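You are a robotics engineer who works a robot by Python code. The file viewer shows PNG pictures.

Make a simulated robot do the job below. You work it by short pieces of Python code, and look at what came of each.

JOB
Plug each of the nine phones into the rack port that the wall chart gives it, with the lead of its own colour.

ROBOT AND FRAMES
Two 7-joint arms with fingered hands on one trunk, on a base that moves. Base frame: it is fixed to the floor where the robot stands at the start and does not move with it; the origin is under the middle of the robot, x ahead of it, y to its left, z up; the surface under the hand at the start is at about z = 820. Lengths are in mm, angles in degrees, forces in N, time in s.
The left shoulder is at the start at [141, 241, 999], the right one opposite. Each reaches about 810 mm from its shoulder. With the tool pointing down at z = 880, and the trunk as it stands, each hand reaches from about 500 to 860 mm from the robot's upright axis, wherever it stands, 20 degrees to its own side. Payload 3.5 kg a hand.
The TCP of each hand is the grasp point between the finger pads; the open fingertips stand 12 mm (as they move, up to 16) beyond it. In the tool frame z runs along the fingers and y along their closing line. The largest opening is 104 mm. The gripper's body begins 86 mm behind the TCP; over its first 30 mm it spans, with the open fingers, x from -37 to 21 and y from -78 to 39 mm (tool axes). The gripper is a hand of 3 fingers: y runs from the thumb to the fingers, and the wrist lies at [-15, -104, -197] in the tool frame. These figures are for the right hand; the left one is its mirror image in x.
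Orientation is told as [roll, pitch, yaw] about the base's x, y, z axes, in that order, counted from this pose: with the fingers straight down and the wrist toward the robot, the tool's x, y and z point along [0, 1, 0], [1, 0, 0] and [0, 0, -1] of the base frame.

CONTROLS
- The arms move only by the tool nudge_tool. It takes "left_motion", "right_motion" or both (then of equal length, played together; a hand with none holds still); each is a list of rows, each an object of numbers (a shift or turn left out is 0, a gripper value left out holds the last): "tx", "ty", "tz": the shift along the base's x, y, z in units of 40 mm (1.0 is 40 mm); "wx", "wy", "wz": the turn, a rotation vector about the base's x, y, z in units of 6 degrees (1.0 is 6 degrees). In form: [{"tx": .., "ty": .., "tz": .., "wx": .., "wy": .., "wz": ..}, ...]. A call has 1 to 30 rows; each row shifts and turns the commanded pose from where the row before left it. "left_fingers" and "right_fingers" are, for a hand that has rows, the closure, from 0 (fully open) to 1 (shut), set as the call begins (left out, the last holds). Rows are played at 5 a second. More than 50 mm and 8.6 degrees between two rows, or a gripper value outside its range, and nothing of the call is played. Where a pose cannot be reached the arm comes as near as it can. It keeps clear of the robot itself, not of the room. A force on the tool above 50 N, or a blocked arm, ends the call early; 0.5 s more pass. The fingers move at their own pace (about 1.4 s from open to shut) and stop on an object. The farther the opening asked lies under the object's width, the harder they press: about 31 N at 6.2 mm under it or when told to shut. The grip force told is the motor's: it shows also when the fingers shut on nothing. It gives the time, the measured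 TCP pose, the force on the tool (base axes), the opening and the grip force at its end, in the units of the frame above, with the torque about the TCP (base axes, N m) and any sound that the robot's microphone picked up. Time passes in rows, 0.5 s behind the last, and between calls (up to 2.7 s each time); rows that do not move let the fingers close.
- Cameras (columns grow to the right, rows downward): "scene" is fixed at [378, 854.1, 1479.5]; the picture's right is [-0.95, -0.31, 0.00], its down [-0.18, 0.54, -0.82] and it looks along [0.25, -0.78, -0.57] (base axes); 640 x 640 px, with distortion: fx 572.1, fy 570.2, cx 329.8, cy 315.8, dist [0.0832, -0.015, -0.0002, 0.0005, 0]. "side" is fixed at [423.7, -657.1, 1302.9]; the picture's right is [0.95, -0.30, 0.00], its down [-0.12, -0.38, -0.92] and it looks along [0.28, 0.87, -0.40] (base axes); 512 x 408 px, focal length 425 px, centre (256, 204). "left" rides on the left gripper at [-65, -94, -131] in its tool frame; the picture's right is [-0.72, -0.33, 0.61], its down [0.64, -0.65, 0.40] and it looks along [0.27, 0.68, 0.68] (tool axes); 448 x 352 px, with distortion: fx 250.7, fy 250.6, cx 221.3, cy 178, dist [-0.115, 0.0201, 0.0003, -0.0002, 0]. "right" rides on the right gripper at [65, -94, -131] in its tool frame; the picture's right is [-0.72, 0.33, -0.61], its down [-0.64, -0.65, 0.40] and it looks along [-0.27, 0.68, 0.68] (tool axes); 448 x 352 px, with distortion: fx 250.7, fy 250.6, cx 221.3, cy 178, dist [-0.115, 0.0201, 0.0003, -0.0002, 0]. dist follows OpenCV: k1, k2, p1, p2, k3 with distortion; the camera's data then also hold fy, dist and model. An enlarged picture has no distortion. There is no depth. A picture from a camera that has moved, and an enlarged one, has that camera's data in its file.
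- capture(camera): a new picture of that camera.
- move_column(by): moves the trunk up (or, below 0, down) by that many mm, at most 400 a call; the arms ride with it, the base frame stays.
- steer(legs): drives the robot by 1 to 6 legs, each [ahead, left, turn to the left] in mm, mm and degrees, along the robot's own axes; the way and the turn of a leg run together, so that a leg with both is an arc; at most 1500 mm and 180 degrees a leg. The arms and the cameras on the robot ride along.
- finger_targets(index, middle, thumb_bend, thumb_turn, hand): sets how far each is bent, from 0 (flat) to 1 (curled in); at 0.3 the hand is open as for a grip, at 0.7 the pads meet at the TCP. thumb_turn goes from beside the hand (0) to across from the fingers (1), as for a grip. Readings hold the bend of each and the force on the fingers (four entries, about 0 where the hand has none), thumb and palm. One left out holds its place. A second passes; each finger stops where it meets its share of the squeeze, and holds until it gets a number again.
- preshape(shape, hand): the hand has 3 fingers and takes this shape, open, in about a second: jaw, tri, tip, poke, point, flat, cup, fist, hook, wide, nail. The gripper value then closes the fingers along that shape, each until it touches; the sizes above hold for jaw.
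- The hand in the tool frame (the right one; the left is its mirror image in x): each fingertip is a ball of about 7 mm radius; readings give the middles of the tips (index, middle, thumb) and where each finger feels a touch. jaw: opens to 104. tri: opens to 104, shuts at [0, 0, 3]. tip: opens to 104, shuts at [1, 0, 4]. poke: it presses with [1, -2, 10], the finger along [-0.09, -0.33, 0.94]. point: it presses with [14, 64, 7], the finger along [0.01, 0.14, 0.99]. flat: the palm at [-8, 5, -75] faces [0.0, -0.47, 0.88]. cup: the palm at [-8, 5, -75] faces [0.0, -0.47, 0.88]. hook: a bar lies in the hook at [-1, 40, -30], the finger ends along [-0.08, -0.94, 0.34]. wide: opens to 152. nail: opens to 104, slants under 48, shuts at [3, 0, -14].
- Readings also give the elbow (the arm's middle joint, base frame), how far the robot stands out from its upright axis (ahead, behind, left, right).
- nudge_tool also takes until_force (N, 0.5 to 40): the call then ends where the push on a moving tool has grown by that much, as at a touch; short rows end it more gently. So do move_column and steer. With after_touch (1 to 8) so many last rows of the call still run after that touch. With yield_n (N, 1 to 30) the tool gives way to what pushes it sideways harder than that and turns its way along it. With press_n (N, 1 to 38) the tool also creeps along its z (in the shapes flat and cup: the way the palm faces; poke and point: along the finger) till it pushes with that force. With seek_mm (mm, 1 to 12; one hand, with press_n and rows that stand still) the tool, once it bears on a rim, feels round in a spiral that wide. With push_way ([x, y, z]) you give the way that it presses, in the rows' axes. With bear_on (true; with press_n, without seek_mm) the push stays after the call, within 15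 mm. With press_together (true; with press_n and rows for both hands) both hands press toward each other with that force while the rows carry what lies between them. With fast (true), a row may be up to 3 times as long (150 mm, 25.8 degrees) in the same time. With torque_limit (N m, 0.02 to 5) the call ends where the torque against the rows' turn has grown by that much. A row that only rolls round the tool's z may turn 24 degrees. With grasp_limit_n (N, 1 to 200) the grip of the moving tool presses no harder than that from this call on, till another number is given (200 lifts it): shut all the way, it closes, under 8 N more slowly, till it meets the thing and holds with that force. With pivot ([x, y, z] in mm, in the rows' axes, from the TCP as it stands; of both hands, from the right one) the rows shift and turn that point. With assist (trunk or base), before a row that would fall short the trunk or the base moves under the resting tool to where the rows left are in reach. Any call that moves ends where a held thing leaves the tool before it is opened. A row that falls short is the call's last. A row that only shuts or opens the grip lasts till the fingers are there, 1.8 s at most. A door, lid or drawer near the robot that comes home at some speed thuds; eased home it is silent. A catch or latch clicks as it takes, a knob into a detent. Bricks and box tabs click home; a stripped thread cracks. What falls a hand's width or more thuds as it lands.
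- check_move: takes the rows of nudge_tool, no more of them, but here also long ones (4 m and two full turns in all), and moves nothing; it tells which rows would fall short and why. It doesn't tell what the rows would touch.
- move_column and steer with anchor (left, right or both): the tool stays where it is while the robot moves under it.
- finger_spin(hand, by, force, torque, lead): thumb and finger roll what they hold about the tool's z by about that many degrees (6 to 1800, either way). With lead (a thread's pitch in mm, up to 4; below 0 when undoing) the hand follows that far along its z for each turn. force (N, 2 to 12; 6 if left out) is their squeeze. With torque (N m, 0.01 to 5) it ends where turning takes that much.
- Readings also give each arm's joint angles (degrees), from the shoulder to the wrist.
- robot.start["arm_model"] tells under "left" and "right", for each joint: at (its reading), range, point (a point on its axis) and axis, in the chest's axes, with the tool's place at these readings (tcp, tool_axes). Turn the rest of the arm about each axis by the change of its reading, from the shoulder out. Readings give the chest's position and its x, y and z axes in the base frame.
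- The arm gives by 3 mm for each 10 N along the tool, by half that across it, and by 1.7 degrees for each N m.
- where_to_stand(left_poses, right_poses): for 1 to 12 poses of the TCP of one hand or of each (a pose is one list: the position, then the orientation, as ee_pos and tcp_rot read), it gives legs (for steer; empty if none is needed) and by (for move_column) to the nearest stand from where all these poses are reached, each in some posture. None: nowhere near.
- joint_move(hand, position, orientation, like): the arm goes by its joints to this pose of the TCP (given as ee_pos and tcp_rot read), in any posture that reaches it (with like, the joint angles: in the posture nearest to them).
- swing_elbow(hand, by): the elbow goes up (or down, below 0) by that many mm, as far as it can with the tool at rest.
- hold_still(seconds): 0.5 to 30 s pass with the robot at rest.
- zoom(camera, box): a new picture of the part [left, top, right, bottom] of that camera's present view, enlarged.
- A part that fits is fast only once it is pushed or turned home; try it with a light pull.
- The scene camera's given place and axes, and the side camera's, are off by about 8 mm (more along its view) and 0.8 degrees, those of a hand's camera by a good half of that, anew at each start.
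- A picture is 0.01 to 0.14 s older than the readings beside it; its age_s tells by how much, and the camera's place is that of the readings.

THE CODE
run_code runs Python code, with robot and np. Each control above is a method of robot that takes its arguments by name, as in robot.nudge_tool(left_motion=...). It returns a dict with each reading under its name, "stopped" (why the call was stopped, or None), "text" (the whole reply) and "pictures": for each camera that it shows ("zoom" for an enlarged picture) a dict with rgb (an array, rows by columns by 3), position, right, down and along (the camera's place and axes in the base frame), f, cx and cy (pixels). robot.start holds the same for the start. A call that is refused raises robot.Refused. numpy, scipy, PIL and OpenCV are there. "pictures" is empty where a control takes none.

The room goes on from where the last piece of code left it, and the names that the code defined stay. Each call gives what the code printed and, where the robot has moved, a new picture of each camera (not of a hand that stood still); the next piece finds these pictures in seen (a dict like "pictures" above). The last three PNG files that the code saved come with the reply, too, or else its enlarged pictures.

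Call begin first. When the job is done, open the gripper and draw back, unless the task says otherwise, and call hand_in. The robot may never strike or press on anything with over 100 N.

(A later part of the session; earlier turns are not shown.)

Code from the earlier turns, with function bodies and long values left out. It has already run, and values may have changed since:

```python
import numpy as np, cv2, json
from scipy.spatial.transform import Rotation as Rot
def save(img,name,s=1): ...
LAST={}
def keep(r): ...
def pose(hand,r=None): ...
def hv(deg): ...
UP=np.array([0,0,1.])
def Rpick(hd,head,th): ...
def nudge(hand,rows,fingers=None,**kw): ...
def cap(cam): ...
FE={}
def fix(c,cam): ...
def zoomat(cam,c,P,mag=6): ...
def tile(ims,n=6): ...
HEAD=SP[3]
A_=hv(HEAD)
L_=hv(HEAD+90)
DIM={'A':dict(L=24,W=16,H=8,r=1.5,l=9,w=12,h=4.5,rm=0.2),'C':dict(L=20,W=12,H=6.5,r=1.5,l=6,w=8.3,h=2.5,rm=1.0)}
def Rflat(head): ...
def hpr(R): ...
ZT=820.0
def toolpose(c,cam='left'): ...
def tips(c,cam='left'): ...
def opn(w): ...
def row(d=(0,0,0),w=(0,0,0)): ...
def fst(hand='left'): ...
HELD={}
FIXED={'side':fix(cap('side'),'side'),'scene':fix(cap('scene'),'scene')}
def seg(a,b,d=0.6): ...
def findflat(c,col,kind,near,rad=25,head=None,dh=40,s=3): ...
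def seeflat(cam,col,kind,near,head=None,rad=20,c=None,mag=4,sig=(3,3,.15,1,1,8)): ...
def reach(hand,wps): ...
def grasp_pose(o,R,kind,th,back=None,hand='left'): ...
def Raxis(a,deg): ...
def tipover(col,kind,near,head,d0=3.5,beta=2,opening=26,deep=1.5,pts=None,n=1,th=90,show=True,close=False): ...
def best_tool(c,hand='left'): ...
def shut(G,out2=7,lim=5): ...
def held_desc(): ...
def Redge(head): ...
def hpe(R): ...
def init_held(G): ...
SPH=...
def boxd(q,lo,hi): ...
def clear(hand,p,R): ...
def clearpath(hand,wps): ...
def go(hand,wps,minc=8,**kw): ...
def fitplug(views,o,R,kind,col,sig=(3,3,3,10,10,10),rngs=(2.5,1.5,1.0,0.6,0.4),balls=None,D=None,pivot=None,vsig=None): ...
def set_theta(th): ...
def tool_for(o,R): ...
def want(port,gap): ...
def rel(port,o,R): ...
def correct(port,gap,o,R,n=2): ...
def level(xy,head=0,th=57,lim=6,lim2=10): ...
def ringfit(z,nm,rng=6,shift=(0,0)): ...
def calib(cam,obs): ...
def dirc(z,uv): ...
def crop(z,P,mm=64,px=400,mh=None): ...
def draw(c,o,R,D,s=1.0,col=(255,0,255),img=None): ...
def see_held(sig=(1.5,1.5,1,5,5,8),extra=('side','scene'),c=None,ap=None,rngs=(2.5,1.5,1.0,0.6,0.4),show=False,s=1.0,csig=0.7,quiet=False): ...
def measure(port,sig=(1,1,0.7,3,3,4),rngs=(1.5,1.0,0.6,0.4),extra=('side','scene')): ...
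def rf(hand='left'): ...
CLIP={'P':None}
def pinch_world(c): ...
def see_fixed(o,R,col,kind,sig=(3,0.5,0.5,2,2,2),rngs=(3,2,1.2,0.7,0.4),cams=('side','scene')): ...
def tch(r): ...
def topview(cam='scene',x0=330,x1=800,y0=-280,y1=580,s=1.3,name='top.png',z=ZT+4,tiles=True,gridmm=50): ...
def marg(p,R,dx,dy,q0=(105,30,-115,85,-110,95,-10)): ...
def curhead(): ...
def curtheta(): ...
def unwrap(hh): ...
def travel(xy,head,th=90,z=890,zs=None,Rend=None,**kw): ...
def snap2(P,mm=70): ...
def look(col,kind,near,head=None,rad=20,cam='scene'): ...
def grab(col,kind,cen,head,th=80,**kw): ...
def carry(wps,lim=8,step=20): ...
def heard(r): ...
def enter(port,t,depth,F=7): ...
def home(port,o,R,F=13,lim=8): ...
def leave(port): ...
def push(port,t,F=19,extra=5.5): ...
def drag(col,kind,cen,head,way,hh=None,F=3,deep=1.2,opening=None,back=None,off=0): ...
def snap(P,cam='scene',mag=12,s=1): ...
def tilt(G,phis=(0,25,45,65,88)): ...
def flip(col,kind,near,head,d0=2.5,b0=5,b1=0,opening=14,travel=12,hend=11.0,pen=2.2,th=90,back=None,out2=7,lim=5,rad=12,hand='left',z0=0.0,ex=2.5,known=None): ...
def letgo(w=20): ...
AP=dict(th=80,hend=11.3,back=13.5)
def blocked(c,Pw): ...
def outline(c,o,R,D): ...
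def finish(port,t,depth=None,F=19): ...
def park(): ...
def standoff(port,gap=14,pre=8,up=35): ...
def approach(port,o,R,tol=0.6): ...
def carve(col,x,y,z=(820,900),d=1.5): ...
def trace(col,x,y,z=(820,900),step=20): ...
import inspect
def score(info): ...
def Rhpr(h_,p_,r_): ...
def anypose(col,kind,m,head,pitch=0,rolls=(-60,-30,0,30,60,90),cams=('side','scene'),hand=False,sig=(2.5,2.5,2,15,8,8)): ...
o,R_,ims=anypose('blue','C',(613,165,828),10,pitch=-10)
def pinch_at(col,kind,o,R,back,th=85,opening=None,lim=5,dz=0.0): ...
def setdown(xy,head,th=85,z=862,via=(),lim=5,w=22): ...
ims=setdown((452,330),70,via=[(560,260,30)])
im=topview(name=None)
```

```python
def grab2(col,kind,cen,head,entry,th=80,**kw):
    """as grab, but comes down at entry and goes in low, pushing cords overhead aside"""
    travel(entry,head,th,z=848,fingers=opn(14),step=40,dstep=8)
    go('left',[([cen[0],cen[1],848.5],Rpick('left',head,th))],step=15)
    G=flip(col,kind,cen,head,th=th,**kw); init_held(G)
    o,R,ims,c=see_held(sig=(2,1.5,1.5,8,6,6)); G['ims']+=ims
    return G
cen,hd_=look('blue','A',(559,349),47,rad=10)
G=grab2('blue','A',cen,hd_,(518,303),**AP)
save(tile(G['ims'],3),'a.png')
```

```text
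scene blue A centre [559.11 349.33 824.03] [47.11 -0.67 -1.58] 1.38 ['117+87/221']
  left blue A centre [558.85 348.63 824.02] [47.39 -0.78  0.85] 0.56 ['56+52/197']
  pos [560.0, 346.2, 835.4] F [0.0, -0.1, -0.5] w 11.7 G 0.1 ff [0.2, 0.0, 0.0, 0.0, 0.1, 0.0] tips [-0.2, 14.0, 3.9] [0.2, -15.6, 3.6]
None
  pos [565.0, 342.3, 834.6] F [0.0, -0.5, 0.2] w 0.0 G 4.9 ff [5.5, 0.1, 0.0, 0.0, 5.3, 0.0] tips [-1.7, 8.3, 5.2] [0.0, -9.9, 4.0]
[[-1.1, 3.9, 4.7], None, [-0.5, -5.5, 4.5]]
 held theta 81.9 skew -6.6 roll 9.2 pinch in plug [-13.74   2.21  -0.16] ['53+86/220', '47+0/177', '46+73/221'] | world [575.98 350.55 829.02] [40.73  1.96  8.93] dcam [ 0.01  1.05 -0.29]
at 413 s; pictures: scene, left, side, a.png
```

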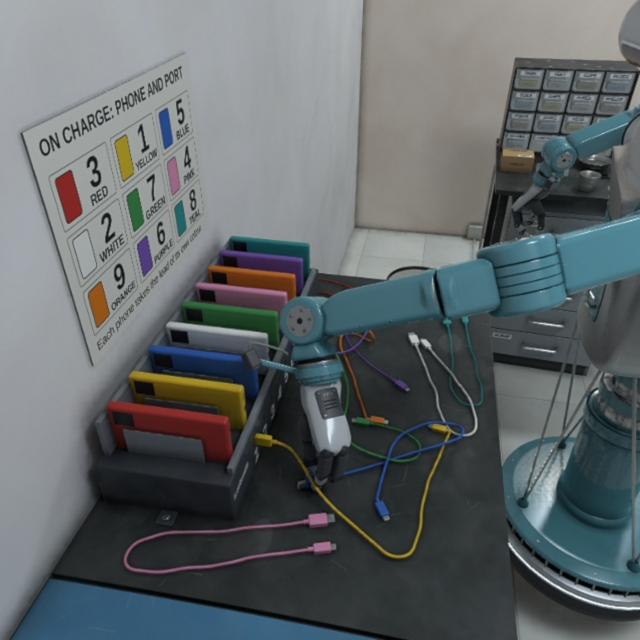

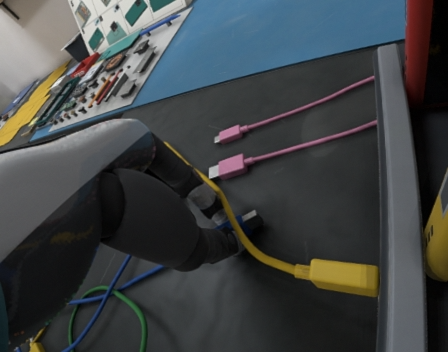

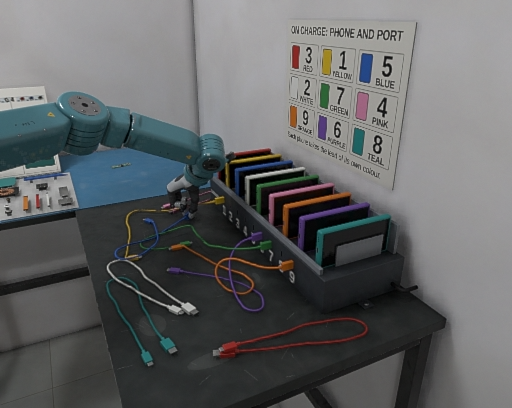

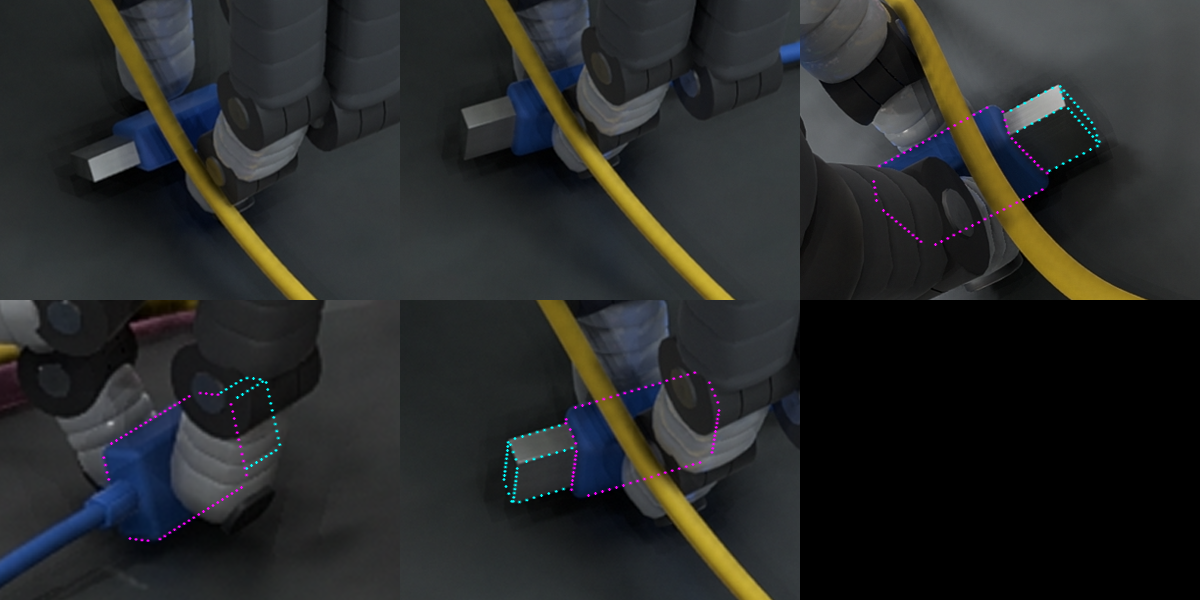

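```python
nudge('left',[row(UP*4)])
carry([(548,300,840,40),(545,285,855,35),(560,250,890,25),(600,175,900,16),(618,148,900,14)],lim=10); fst()
o,R_,ims,t,e=standoff('5')
save(tile(ims,3),'a.png')
```

```text
Traceback (most recent call last):
  File "code89", line 2, in <module>
    carry([(548,300,840,40),(545,285,855,35),(560,250,890,25),(600,175,900,16),(618,148,900,14)],lim=10); fst()
    ~~~~~^^^^^^^^^^^^^^^^^^^^^^^^^^^^^^^^^^^^^^^^^^^^^^^^^^^^^^^^^^^^^^^^^^^^^^^^^^^^^^^^^^^^^^^^^^^^^^^
  File "code61", line 4, in carry
    th=curtheta(); return go('left',[([x,y,z],Rpick('left',hh,th)) for x,y,z,hh in wps],step=step,fingers=1,grasp_limit_n=lim)
                          ~~^^^^^^^^^^^^^^^^^^^^^^^^^^^^^^^^^^^^^^^^^^^^^^^^^^^^^^^^^^^^^^^^^^^^^^^^^^^^^^^^^^^^^^^^^^^^^^^^^^
  File "code42", line 26, in go
    if m[0]<minc: raise RuntimeError('clearance %s'%(m,))
                  ^^^^^^^^^^^^^^^^^^^^^^^^^^^^^^^^^^^^^^^
RuntimeError: clearance (-1.1, 'cam', 'phones')
at 413 s; pictures: scene, left, side
```

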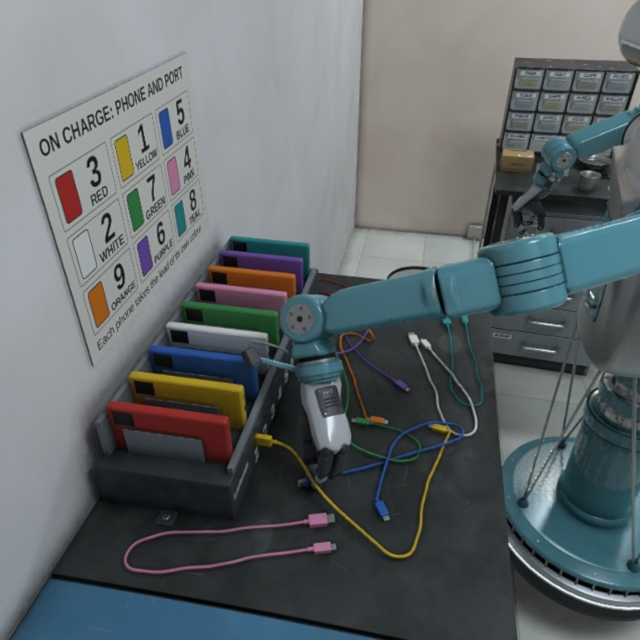

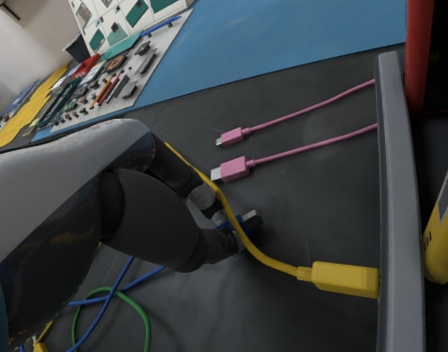

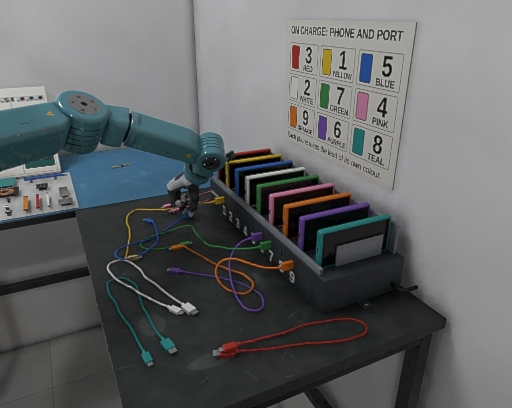

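```python
fst(); p,Rt=pose('left'); print(clear('left',p,Rt),SPH)
camp=p+Rt@np.array([-65,-94,-131.]); print(camp,(camp-FE['5'])@A_)
for q,hh in (((540,318,838),47),((525,295,840),42),((525,280,860),35),((560,240,895),25)): print(clear('left',np.array(q,float),Rpick('left',hh,80)))
save(tile([crop(fix(zoomat(e,FIXED[e],camp,4),e),camp,160,px=500)['rgb'] for e in('side','scene')],2),'a.png')
```

```text
pos [564.6, 341.9, 837.7] F [0.4, -0.8, -0.6] w 0.6 G 4.9 ff [6.0, 0.0, 0.0, 0.0, 6.0, 0.0] tips [-0.9, 7.7, 4.9] [-0.8, -8.9, 2.9]
(-2.2, 'cam', 'phones') [('thumb', 0, -11, 3, 8), ('thIP', 0, -24, -13, 10), ('thMCP', -5, -42, -45, 12), ('thB', -5, -38, -75, 16), ('index', 0, 10, 4, 7), ('iDIP', -4, 20, -10, 8), ('iPIP', -8, 30, -32, 8.5), ('iMCP', -12, 28, -72, 11), ('mPIP', 15, 33, -27, 8.5), ('mDIP', 12, 3, -27, 8), ('mMCP', 15, 28, -70, 11), ('palm1', 0, 5, -85, 27), ('palm2', 3, -25, -105, 30), ('palm3', 8, -55, -130, 34), ('palm4', 12, -80, -165, 38), ('wrist', 15, -104, -197, 52), ('cam', -69, -100, -138, 20), ('stalk', -35, -105, -165, 15)]
[661.75 307.96 977.81] -0.7797800936006428
(16.6, 'cam', 'phones')
(35.5, 'mPIP', 'table')
(55.5, 'mPIP', 'table')
(69.5, 'cam', 'phones')
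at 413 s; pictures: a.png
```

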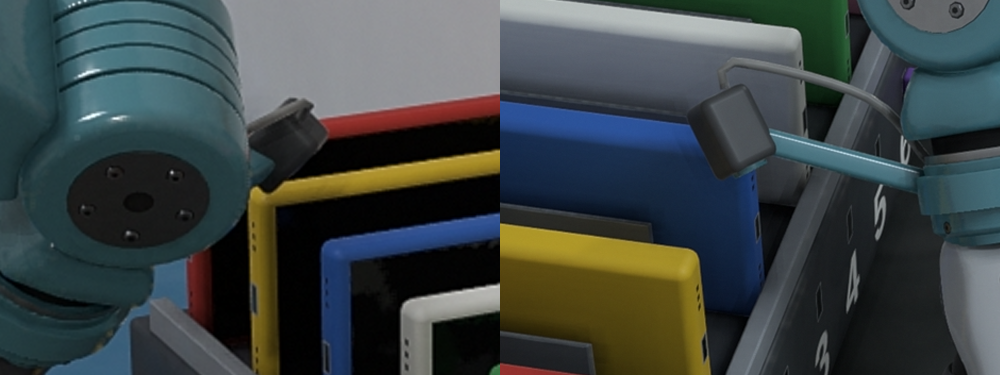

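```python
th=curtheta()
go('left',[([535,318,839],Rpick('left',47,th))],minc=-3,step=12,fingers=1,grasp_limit_n=10); fst()
carry([(522,295,843,42),(525,280,862,35),(560,240,895,25),(600,175,900,16),(618,148,900,14)],lim=10); fst()
o,R_,ims,t,e=standoff('5')
save(tile(ims,3),'a.png')
```

```text
pos [535.6, 318.4, 838.8] F [0.3, -0.1, 0.2] w 0.1 G 10.1 ff [10.9, 0.1, 0.1, 0.1, 11.0, 0.0] tips [-3.4, 7.3, 5.0] [0.6, -10.1, 3.8]
  pos [617.9, 148.0, 900.5] F [0.1, 0.4, 0.8] w 0.1 G 10.0 ff [10.9, 0.1, 0.0, 0.0, 10.9, 0.1] tips [-3.4, 7.3, 5.0] [0.6, -10.1, 3.8]
 held theta 83.0 skew -15.7 roll 5.8 pinch in plug [-13.8    2.4   -0.58] ['61+86/221', '42+49/186', '42+69/183'] | world [633.05 145.6  895.17] [-1.66  2.75  4.92] dcam [-0.08 -0.27 -0.59]
 end clearance (1.9, 'thMCP', 'rack')
 held theta 83.1 skew -15.5 roll 6.0 pinch in plug [-13.28   3.16  -0.46] ['0+0/2', '36+13/183', '59+59/184'] | world [661.33 151.57 867.63] [ 8.05 -0.06  0.14] dcam [-0.12  0.04 -0.16]
  >> tip vs port (in,left,up) [-13.42  -0.39  -0.01] turn (roll,pitch down,yaw) [-0.14  0.06 -0.12]
at 420 s; pictures: scene, left, side, a.png
```

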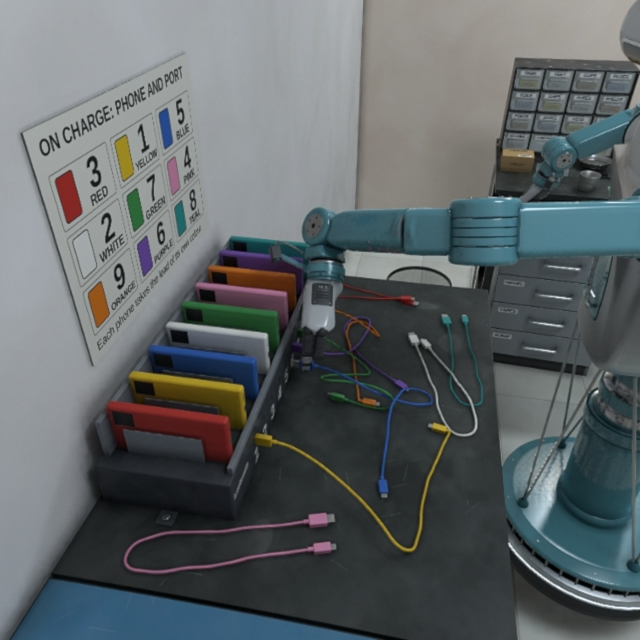

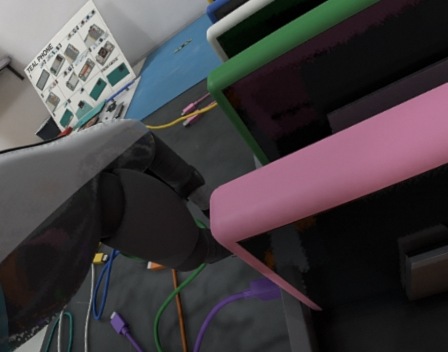

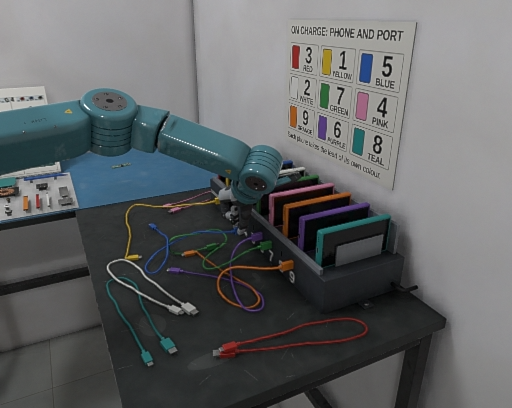

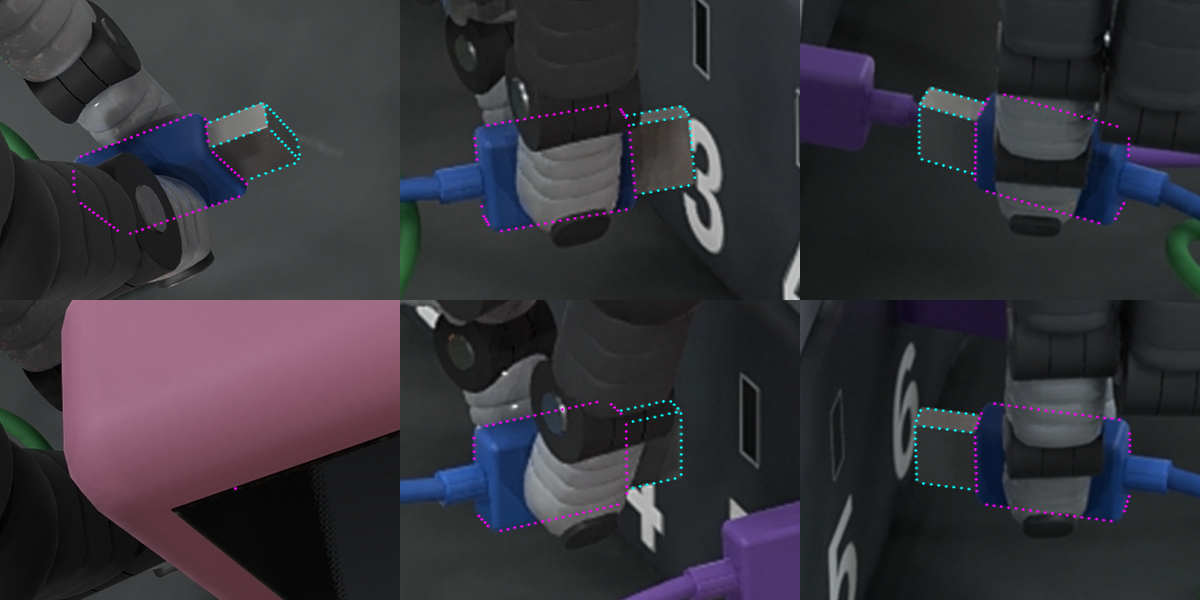

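```python
nudge('left',[row(-A_*8),row(-A_*8),{}],fingers=1,grasp_limit_n=6); fst()
o,R_,ims,t,e=measure('5',sig=(1.5,1.5,1,5,8,8),rngs=(3,2,1.5,1,0.6,0.4))
save(tile(ims,3),'a.png')
```

```text
pos [630.5, 146.8, 873.7] F [-0.4, 0.6, 0.4] w 0.1 G 5.9 ff [7.4, 0.0, 0.1, 0.1, 7.3, 0.0] tips [-2.2, 8.3, 5.1] [-0.3, -10.0, 3.4]
 held theta 81.8 skew -8.5 roll 8.8 pinch in plug [-13.82   2.11  -0.5 ] ['63+71/220', '39+3/181', '63+67/184'] | world [644.48 150.3  867.7 ] [15.08 -0.5   3.16] dcam [-1.45 -0.03  0.05]
  >> tip vs port (in,left,up) [-30.36   1.97  -0.01] turn (roll,pitch down,yaw) [-3.19  0.3   6.92]
at 421 s; pictures: scene, left, side, a.png
```

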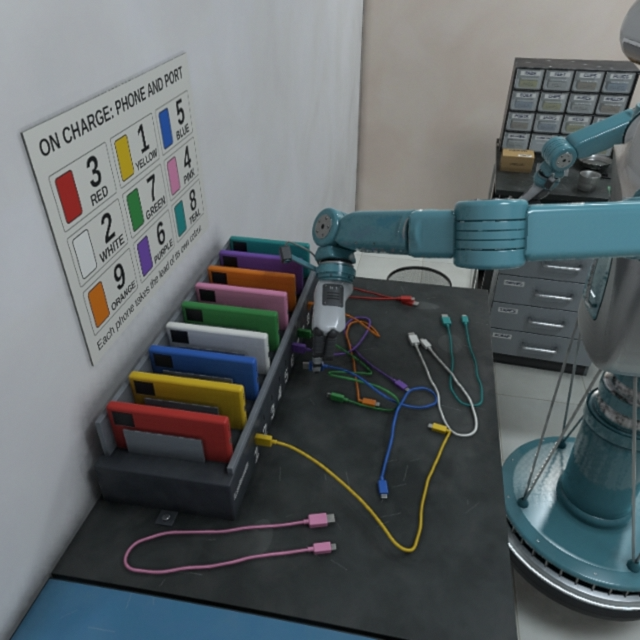

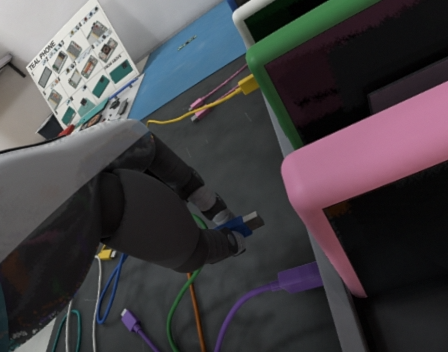

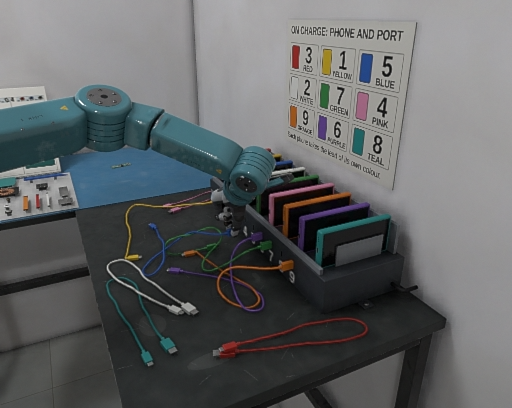

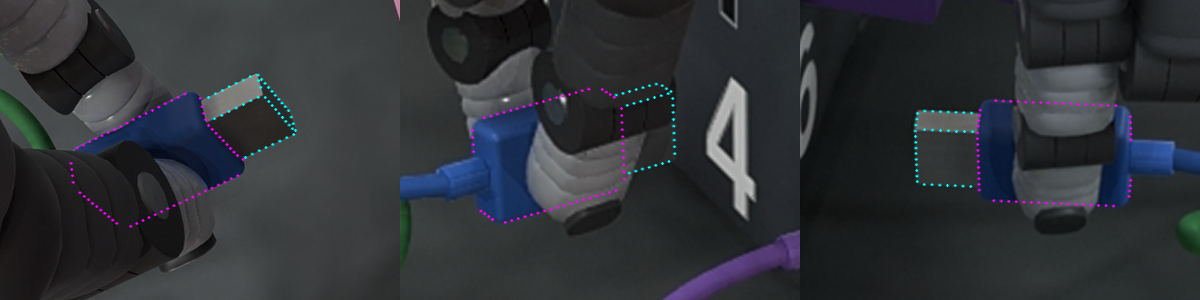

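```python
print(clear('left',*tool_for(*want('5',-7.5))))
correct('5',12,o,R_); o,R_,ims,t,e=measure('5',sig=(1,1,0.7,3,3,3))
o,R_,im0,t,e=approach('5',o,R_)
save(tile(ims+im0,3),'a.png')
```

```text
(2.8, 'thMCP', 'rack')
 held theta 81.6 skew -10.0 roll 8.8 pinch in plug [-13.23   3.3    0.3 ] ['57+35/163', '36+36/183', '64+57/183'] | world [662.93 151.68 866.35] [ 6.85 -0.39  0.2 ] dcam [-0.81  0.6  -0.78]
  >> tip vs port (in,left,up) [-11.83  -0.72  -1.35] turn (roll,pitch down,yaw) [-0.19  0.39 -1.32]
 held theta 81.6 skew -10.0 roll 8.8 pinch in plug [-13.49   3.11   0.16] ['9+0/68', '36+25/183', '66+67/184'] | world [669.21 153.17 867.8 ] [ 8.2   0.06 -0.52] dcam [ 0.29 -0.14  0.28]
  >> tip vs port (in,left,up) [-5.39  0.1   0.18] turn (roll,pitch down,yaw) [ 0.52 -0.06  0.03]
 held theta 81.5 skew -12.0 roll 8.1 pinch in plug [-13.05   3.    -0.47] ['0+0/2', '32+15/183', '63+61/183'] | world [671.9  154.03 867.7 ] [ 6.26 -0.28 -0.53] dcam [-0.32 -1.21  0.1 ]
  >> tip vs port (in,left,up) [-2.62  0.23  0.02] turn (roll,pitch down,yaw) [ 0.53  0.28 -1.91]
 held theta 81.8 skew -13.0 roll 6.9 pinch in plug [-12.67   2.56  -0.63] ['0+0/2', '36+15/183', '61+52/183'] | world [672.92 153.02 867.78] [ 7.15  0.01 -0.98] dcam [-0.36 -0.3   0.43]
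  >> tip vs port (in,left,up) [-1.75 -0.76  0.15] turn (roll,pitch down,yaw) [ 0.98 -0.01 -1.02]
 held theta 82.1 skew -12.9 roll 6.9 pinch in plug [-12.49   3.01  -0.82] ['0+0/2', '37+23/183', '65+48/184'] | world [672.54 153.63 866.8 ] [ 8.02  0.41 -0.4 ] dcam [-0.11 -0.39 -0.46]
  >> tip vs port (in,left,up) [-2.03  0.05 -0.76] turn (roll,pitch down,yaw) [ 0.4  -0.42 -0.15]
at 425 s; pictures: scene, left, side, a.png
```

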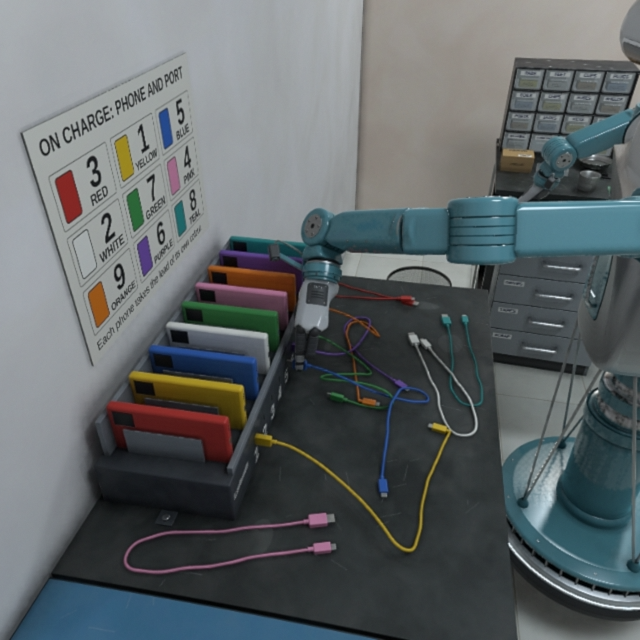

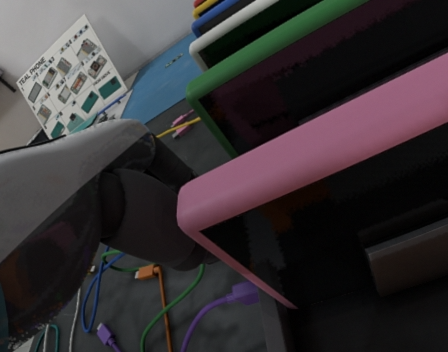

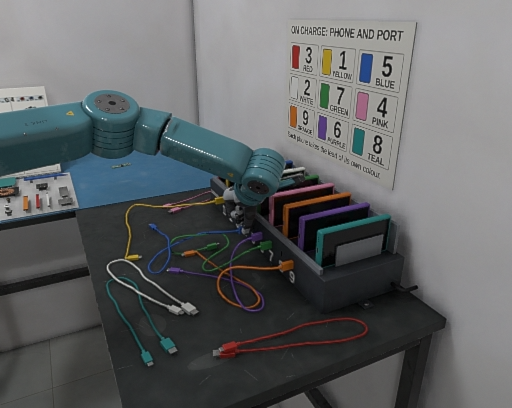

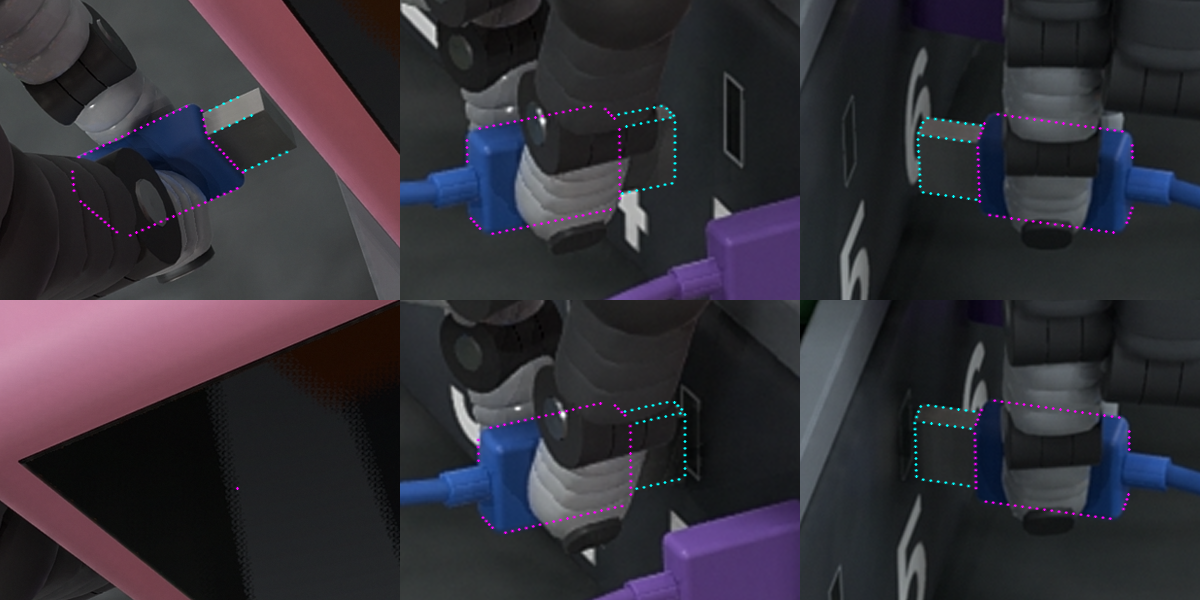

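```python
def home(port,o,R,F=13,lim=8,th=80,w=15):
    col,kind=HELD['col'],HELD['kind']; D=DIM[kind]; CLIP['P']=FE[port]
    back=max(0,-rf()[0])*0.25
    nudge('left',[row(-A_*back),{}],fingers=opn(w))
    c=fix(cap('left'),'left'); pw=pinch_world(c); pw=pw+(pose('left')[0]-toolpose(c)[0])/2
    tail=o-R[:,0]*(D['L']+5); axis=FE[port]+A_*((tail-FE[port])@A_); tgt=(tail+axis)/2
    Rt=pose('left')[1]; R1=Rpick('left',HEAD,th); rv=Rot.from_matrix(R1@Rt.T).as_rotvec(degrees=True); dd=tgt-pw-(R1-Rt)@np.array([0,0,3.7])
    n=max(3,int(np.ceil(np.linalg.norm(rv)/5)))
    nudge('left',[row(dd/n,rv/n)]*n+[{}])
    o,R,im0=see_fixed(o,R,col,kind,sig=(1.5,0.5,0.5,3,3,3)); t,e=rel(port,o,R); print('released',t,e)
    if t[0]<1.5 or np.abs(e).max()>9: return o,R,im0,False
    nudge('left',[{}]*3,fingers=1,grasp_limit_n=lim); f0=-rf()[0]
    d=D['l']+0.3-t[0]+4.5; n=int(np.ceil(d)); 
    r=keep(robot.nudge_tool(left_motion=[row(A_*d/n+(axis-tgt)/n)]*n,until_force=max(4,F-f0))); print(' home: f0',round(f0,1),'F',rf(),'stop' if r['stopped'] else '',heard(r))
    o,R,im1=see_fixed(FE[port].copy(),Redge(HEAD),col,kind); t,e=rel(port,o,R); print('pushed',t,e)
    return o,R,im0+im1,bool(t[0]>D['l']-0.4)
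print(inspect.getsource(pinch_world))
finish('5',t,depth=6.5)
park(); topview();
```

```text
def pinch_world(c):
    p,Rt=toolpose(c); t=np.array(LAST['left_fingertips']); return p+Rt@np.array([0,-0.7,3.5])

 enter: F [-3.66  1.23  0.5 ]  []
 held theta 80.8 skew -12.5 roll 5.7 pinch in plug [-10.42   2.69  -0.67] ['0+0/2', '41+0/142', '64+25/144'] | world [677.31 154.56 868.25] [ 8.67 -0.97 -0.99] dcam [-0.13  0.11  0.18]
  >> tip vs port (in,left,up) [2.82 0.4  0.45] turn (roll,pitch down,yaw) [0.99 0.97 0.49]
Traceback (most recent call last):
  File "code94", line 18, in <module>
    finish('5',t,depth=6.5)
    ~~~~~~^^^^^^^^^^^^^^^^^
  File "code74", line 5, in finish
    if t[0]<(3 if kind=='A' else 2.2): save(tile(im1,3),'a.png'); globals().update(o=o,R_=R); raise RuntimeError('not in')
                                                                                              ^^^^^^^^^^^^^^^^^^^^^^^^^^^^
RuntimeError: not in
at 427 s; pictures: scene, left, side, a.png
```

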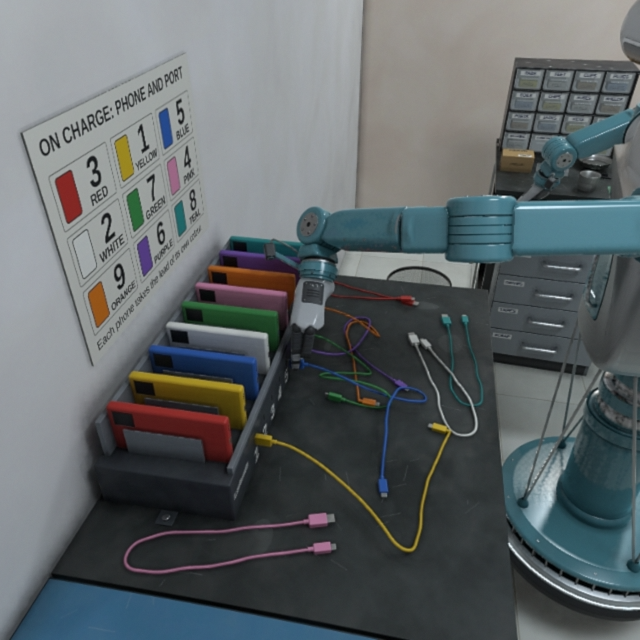

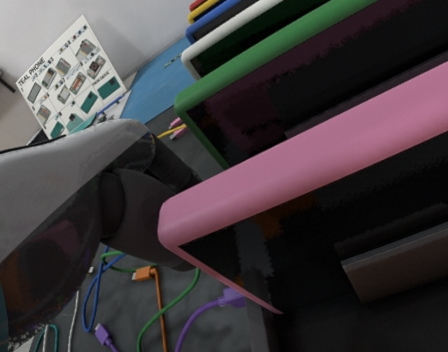

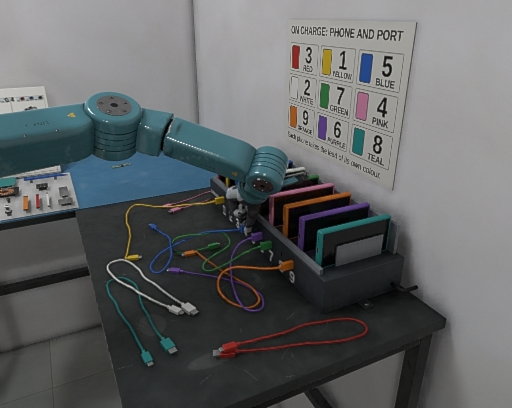

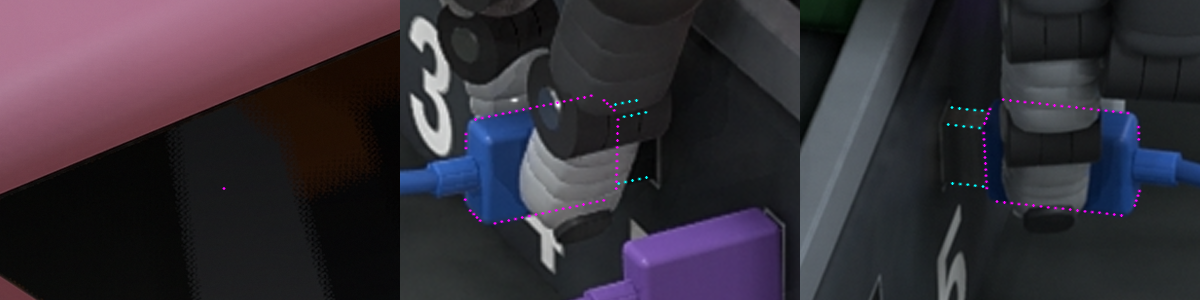

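```python
p,Rt=pose('left'); print(clear('left',p,Rt),clear('left',p+A_*3,Raxis(UP,-6)@Rt),curhead(),curtheta())
keep(robot.nudge_tool(left_motion=[{},{}]+[row(A_*1,(0,0,-2))]*3,left_fingers=1,grasp_limit_n=10,until_force=5)); fst(); print(rf())
o,R_,ims,t,e=measure('5',sig=(3,1,0.7,4,4,4),rngs=(3.5,2.5,1.5,1,0.6,0.4))
save(tile(ims,3),'a.png')
```

```text
(3.3, 'thMCP', 'rack') (4.7, 'thMCP', 'rack') 21.299999999999983 80.12990527427367
  pos [667.9, 154.6, 873.7] F [-6.6, 1.4, 0.9] w 0.1 G 9.8 ff [11.2, 0.0, 0.0, 0.0, 9.8, 0.0] tips [-3.2, 9.1, 5.1] [3.5, -7.9, 2.6]
[-6.33  2.32  0.9 ]
 held theta 79.0 skew -15.2 roll 6.4 pinch in plug [-9.85  3.12 -0.09] ['0+0/2', '41+3/137', '41+3/134'] | world [679.02 155.7  868.22] [ 0.47 -3.12  0.31] dcam [-0.06  0.6  -0.2 ]
  >> tip vs port (in,left,up) [ 4.57 -0.13  0.05] turn (roll,pitch down,yaw) [-0.1   3.14 -7.69]
at 428 s; pictures: scene, left, side, a.png
```

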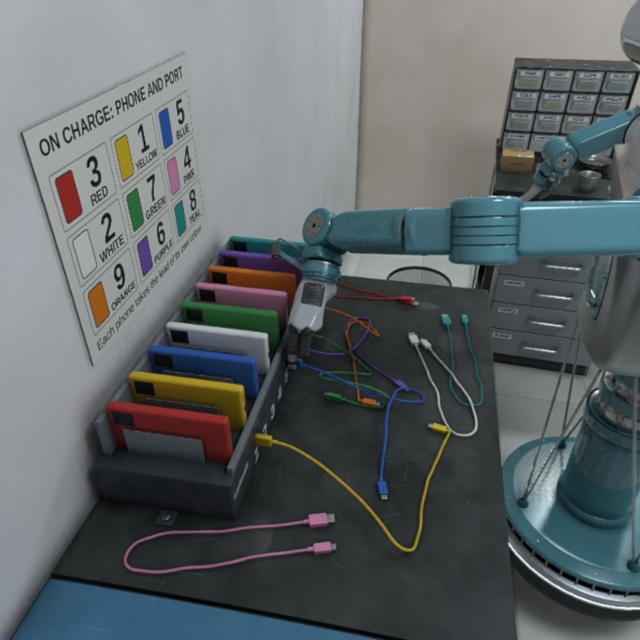

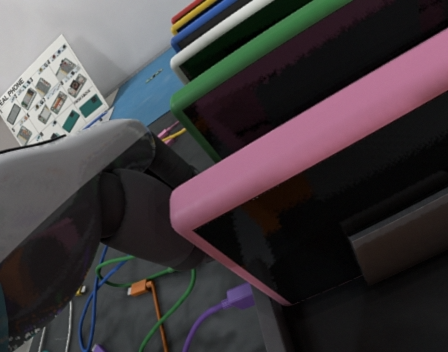

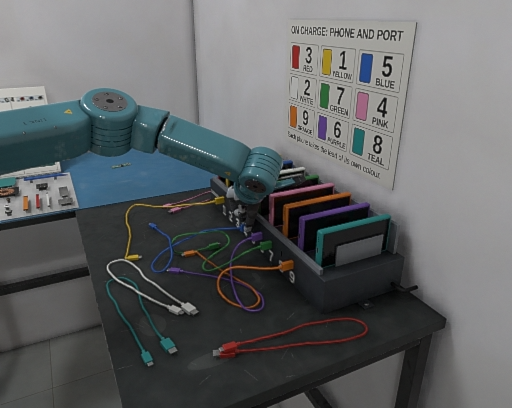

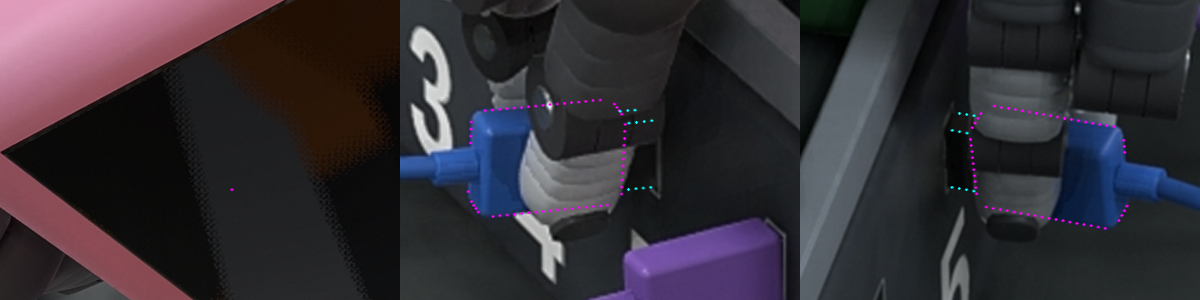

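```python
def finish2(port,o,R,F=19,**kw):
    o,R,ims,ok=home(port,o,R,F=F,**kw)
    if not ok and len(ims)==4: o,R,im2,ok=push(port,rel(port,o,R)[0],F=F,extra=2.5); ims=ims[:2]+im2
    if not ok: save(tile(ims,4),'a.png'); globals().update(o=o,R_=R); raise RuntimeError('not home')
    ims=leave(port); save(tile(ims,4),'a.png')
nudge('left',[row(-L_*1.0)])
finish2('5',o-L_*0.5,Raxis(UP,4)@R_)
park(); topview();
```

```text
fixed ['46+13/133', '66+17/133'] released [ 4.87 -0.16 -0.32] [ 0.76  2.97 -3.38]
 home: f0 2.4 F [-13.45   1.32   0.1 ]  ['heard: snap']
 fixed ['76+0/115', '50+0/114'] pushed [10.31 -0.27  0.26] [ 0.73 -0.09 -1.32]
 fixed ['98+0/115', '83+0/114'] left alone [10.27 -0.27  0.19] [ 0.74  0.01 -1.  ]
at 442 s; pictures: scene, left, side, a.png, top.png
```

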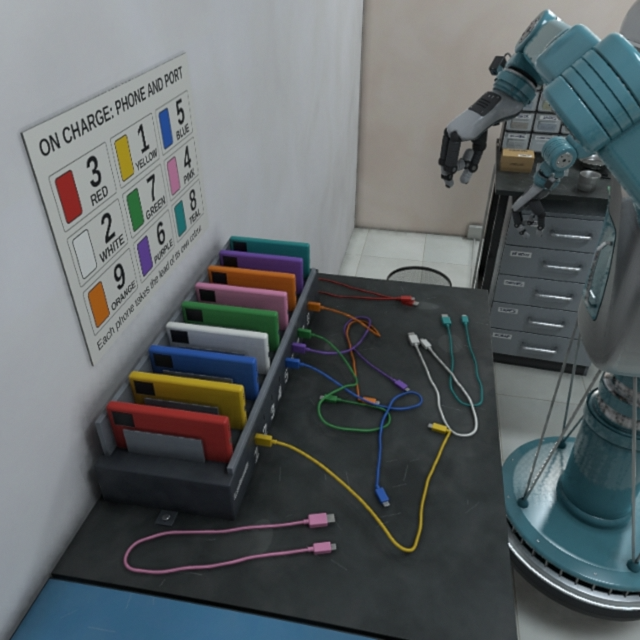

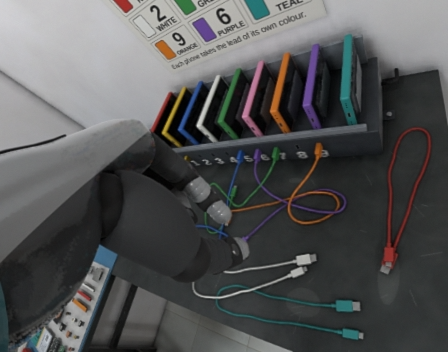

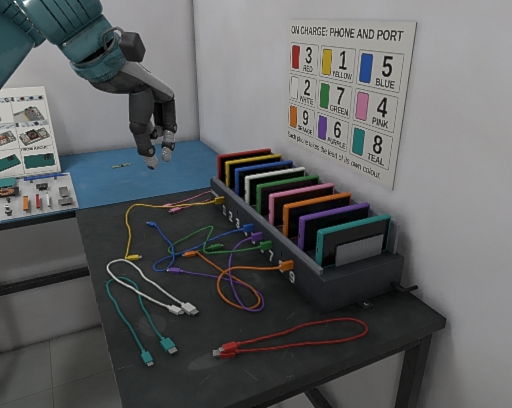

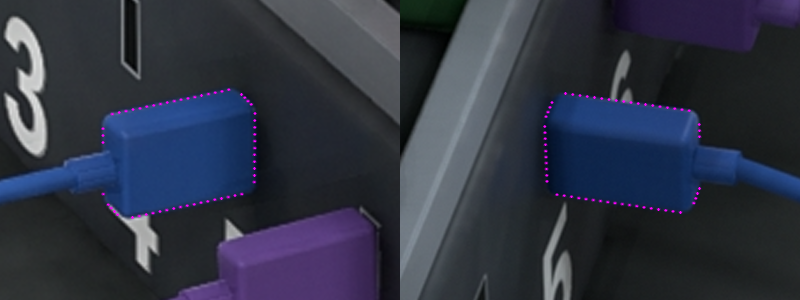

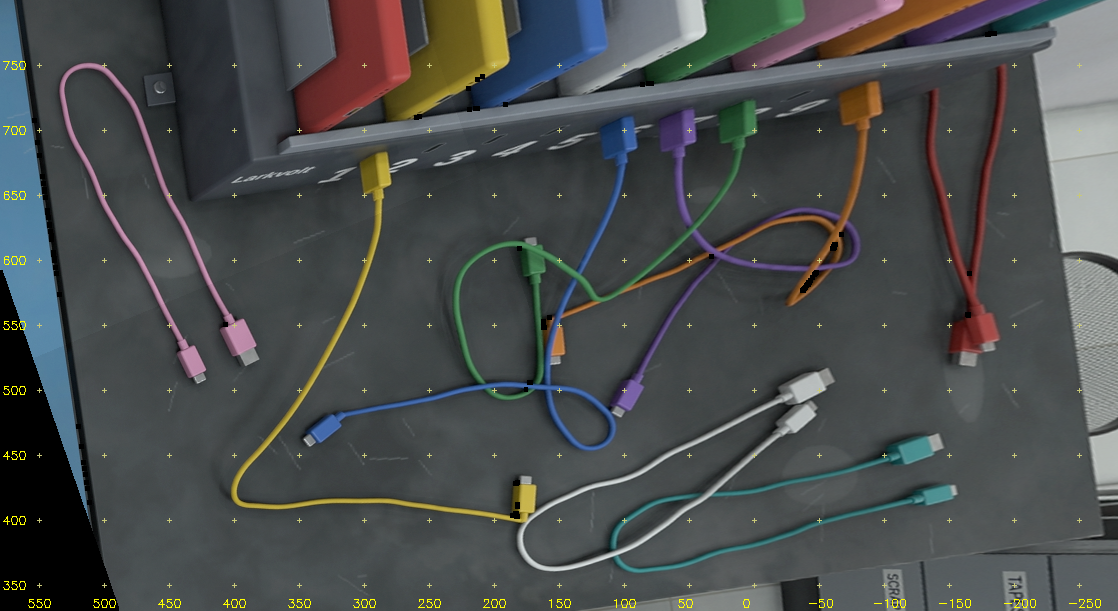

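```python
cA,hA=look('white','A',(503,-40),-68,rad=10); cC,hC=look('white','C',(478,-35),-50,rad=8)
print(cA,hA,cC,hC)
ims=drag('white','C',cC,hC,[(cC[0]-20,cC[1]-8,-5)])
park(); topview(x0=380,x1=620,y0=-200,y1=150,s=2.5); save(tile(ims,3),'a.png')
```

```text
scene white A centre [501.02 -36.9  824.  ] [-62.47  -0.32  -0.51] 1.25 ['61+50/174']
  scene white C centre [477.52 -32.66 823.5 ] [-49.15  -0.03  -0.28] 1.16 ['49+19/116']
[501.02 -36.9  824.  ] -62.46774460916789 [477.52 -32.66 823.5 ] -49.14855257207303
  left white C centre [477.01 -31.68 823.54] [-49.44   0.31   0.42] 1.13 ['67+27/128']
  pos [478.9, -30.7, 838.0] F [0.1, 0.0, 0.9] w 0.0 G 5.4 ff [0.0, 0.0, 0.1, 0.0, 0.1, 0.1] tips [-0.7, 5.2, 4.0] [-0.1, -5.5, 3.8]
   [[-4.1, 2.7, 3.8], None, [-3.1, -2.6, 4.0]]
  pos [458.2, -39.9, 836.7] F [1.2, 0.3, 2.2] w 0.0 G 5.1 ff [0.1, 0.1, 0.1, 0.0, 0.0, 0.0] tips [-0.7, 5.2, 4.0] [-0.1, -5.5, 3.8]
at 452 s; pictures: scene, left, side, top.png, a.png
```

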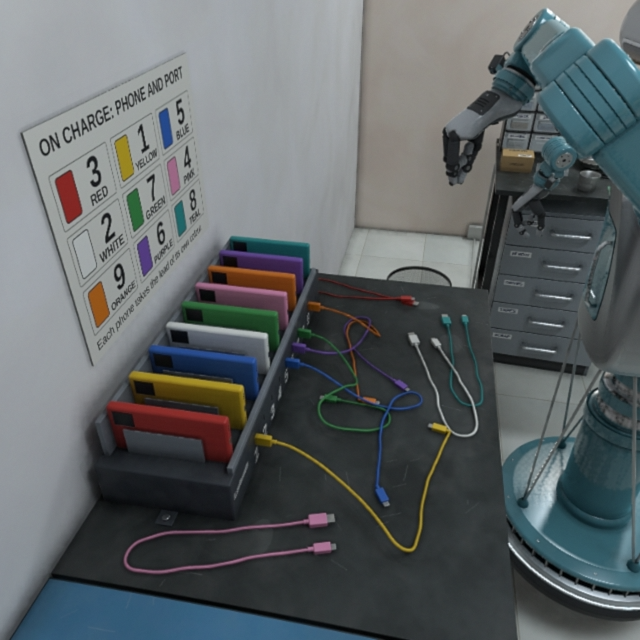

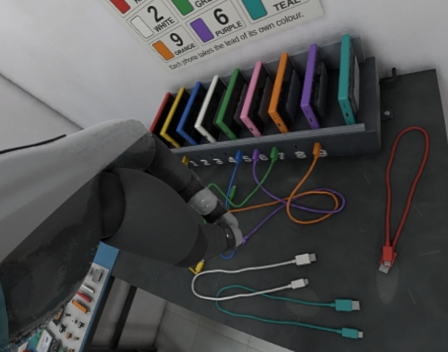

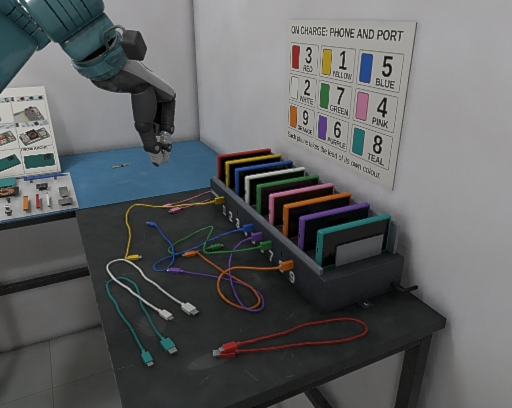

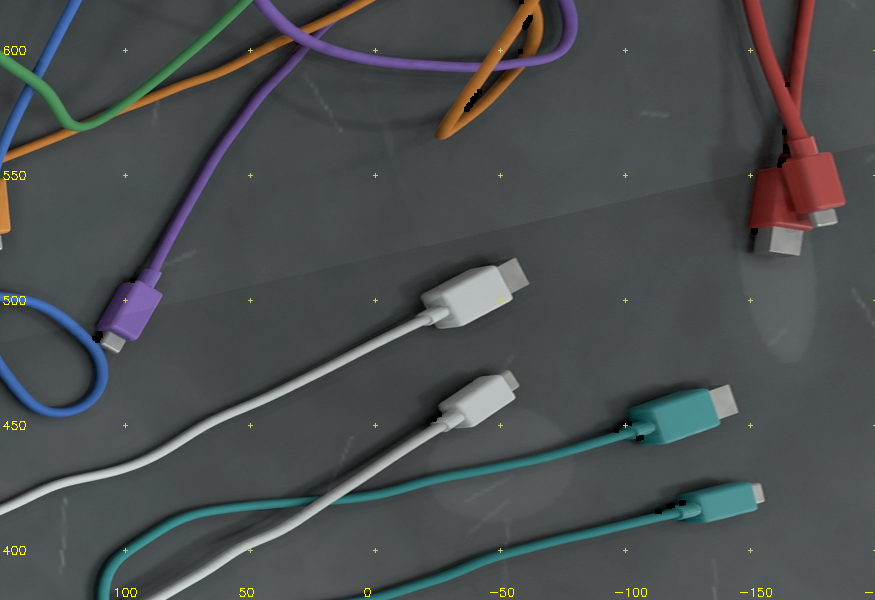

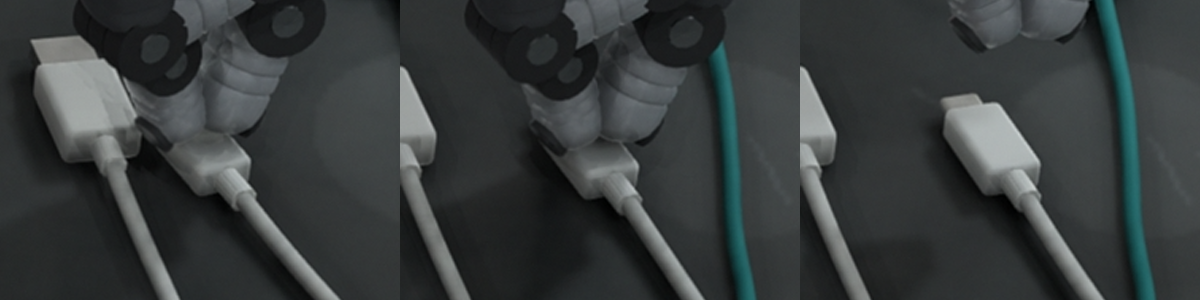

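```python
def flipclear(cen,head,th,kind):
    R=Rpick('left',head,th); u=-np.cross(UP,hv(head)); q=np.array([cen[0],cen[1],833.])
    m=min(clear('left',q+u*d,Raxis(hv(head),-b)@R) for d,b in((-10,5),(0,0),(9,0)))
    if m[0]<5: raise RuntimeError('flip clearance %s'%(m,))
    return m
def grab(col,kind,cen,head,th=80,entry=None,**kw):
    flipclear(cen,head,th,kind)
    if entry is None: travel(cen,head,th,z=865,fingers=opn(14),step=40,dstep=8)
    else:
        travel(entry,head,th,z=848,fingers=opn(14),step=40,dstep=8); go('left',[([cen[0],cen[1],848.5],Rpick('left',head,th))],step=15)
    G=flip(col,kind,cen,head,th=th,**kw); init_held(G)
    o,R,ims,c=see_held(sig=(2,1.5,1.5,8,6,6)); G['ims']+=ims
    return G
print(reach('left',[([615,280,875],Rpick('left',8,80)),([652,284,874],Rpick('left',8,80))]))
cen,hd_=look('white','A',cA,hA,rad=8)
G=grab('white','A',cen,hd_,**AP)
save(tile(G['ims'],3),'a.png')
```

```text
True
  scene white A centre [501.09 -37.01 824.  ] [-61.91  -0.26  -0.62] 1.31 ['62+53/174']
  left white A centre [501.61 -35.47 824.05] [-62.77  -0.07   1.19] 0.69 ['58+61/198']
  pos [497.3, -34.5, 831.7] F [-0.3, -0.7, 0.1] w 13.9 G 0.0 ff [0.1, 0.0, 0.1, 0.1, 0.1, 0.1] tips [-1.9, 13.9, 3.7] [-0.2, -17.8, 4.0]
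None
  pos [490.1, -37.0, 833.4] F [-0.4, 0.0, 0.3] w 7.5 G 5.0 ff [3.3, 0.1, 0.0, 0.1, 3.6, 0.2] tips [-1.4, 8.9, 2.9] [0.0, -11.2, 2.5]
[[-0.4, 3.7, 4.1], None, [-0.1, -4.7, 4.1]]
 held theta 79.9 skew -2.6 roll 9.6 pinch in plug [-14.81  -0.68  -1.9 ] ['48+68/196', '29+82/222', '0+24/160'] | world [496.12 -53.48 829.67] [-65.24  -0.24   9.73] dcam [ 1.16 -1.42  1.1 ]
at 459 s; pictures: scene, left, side, a.png
```

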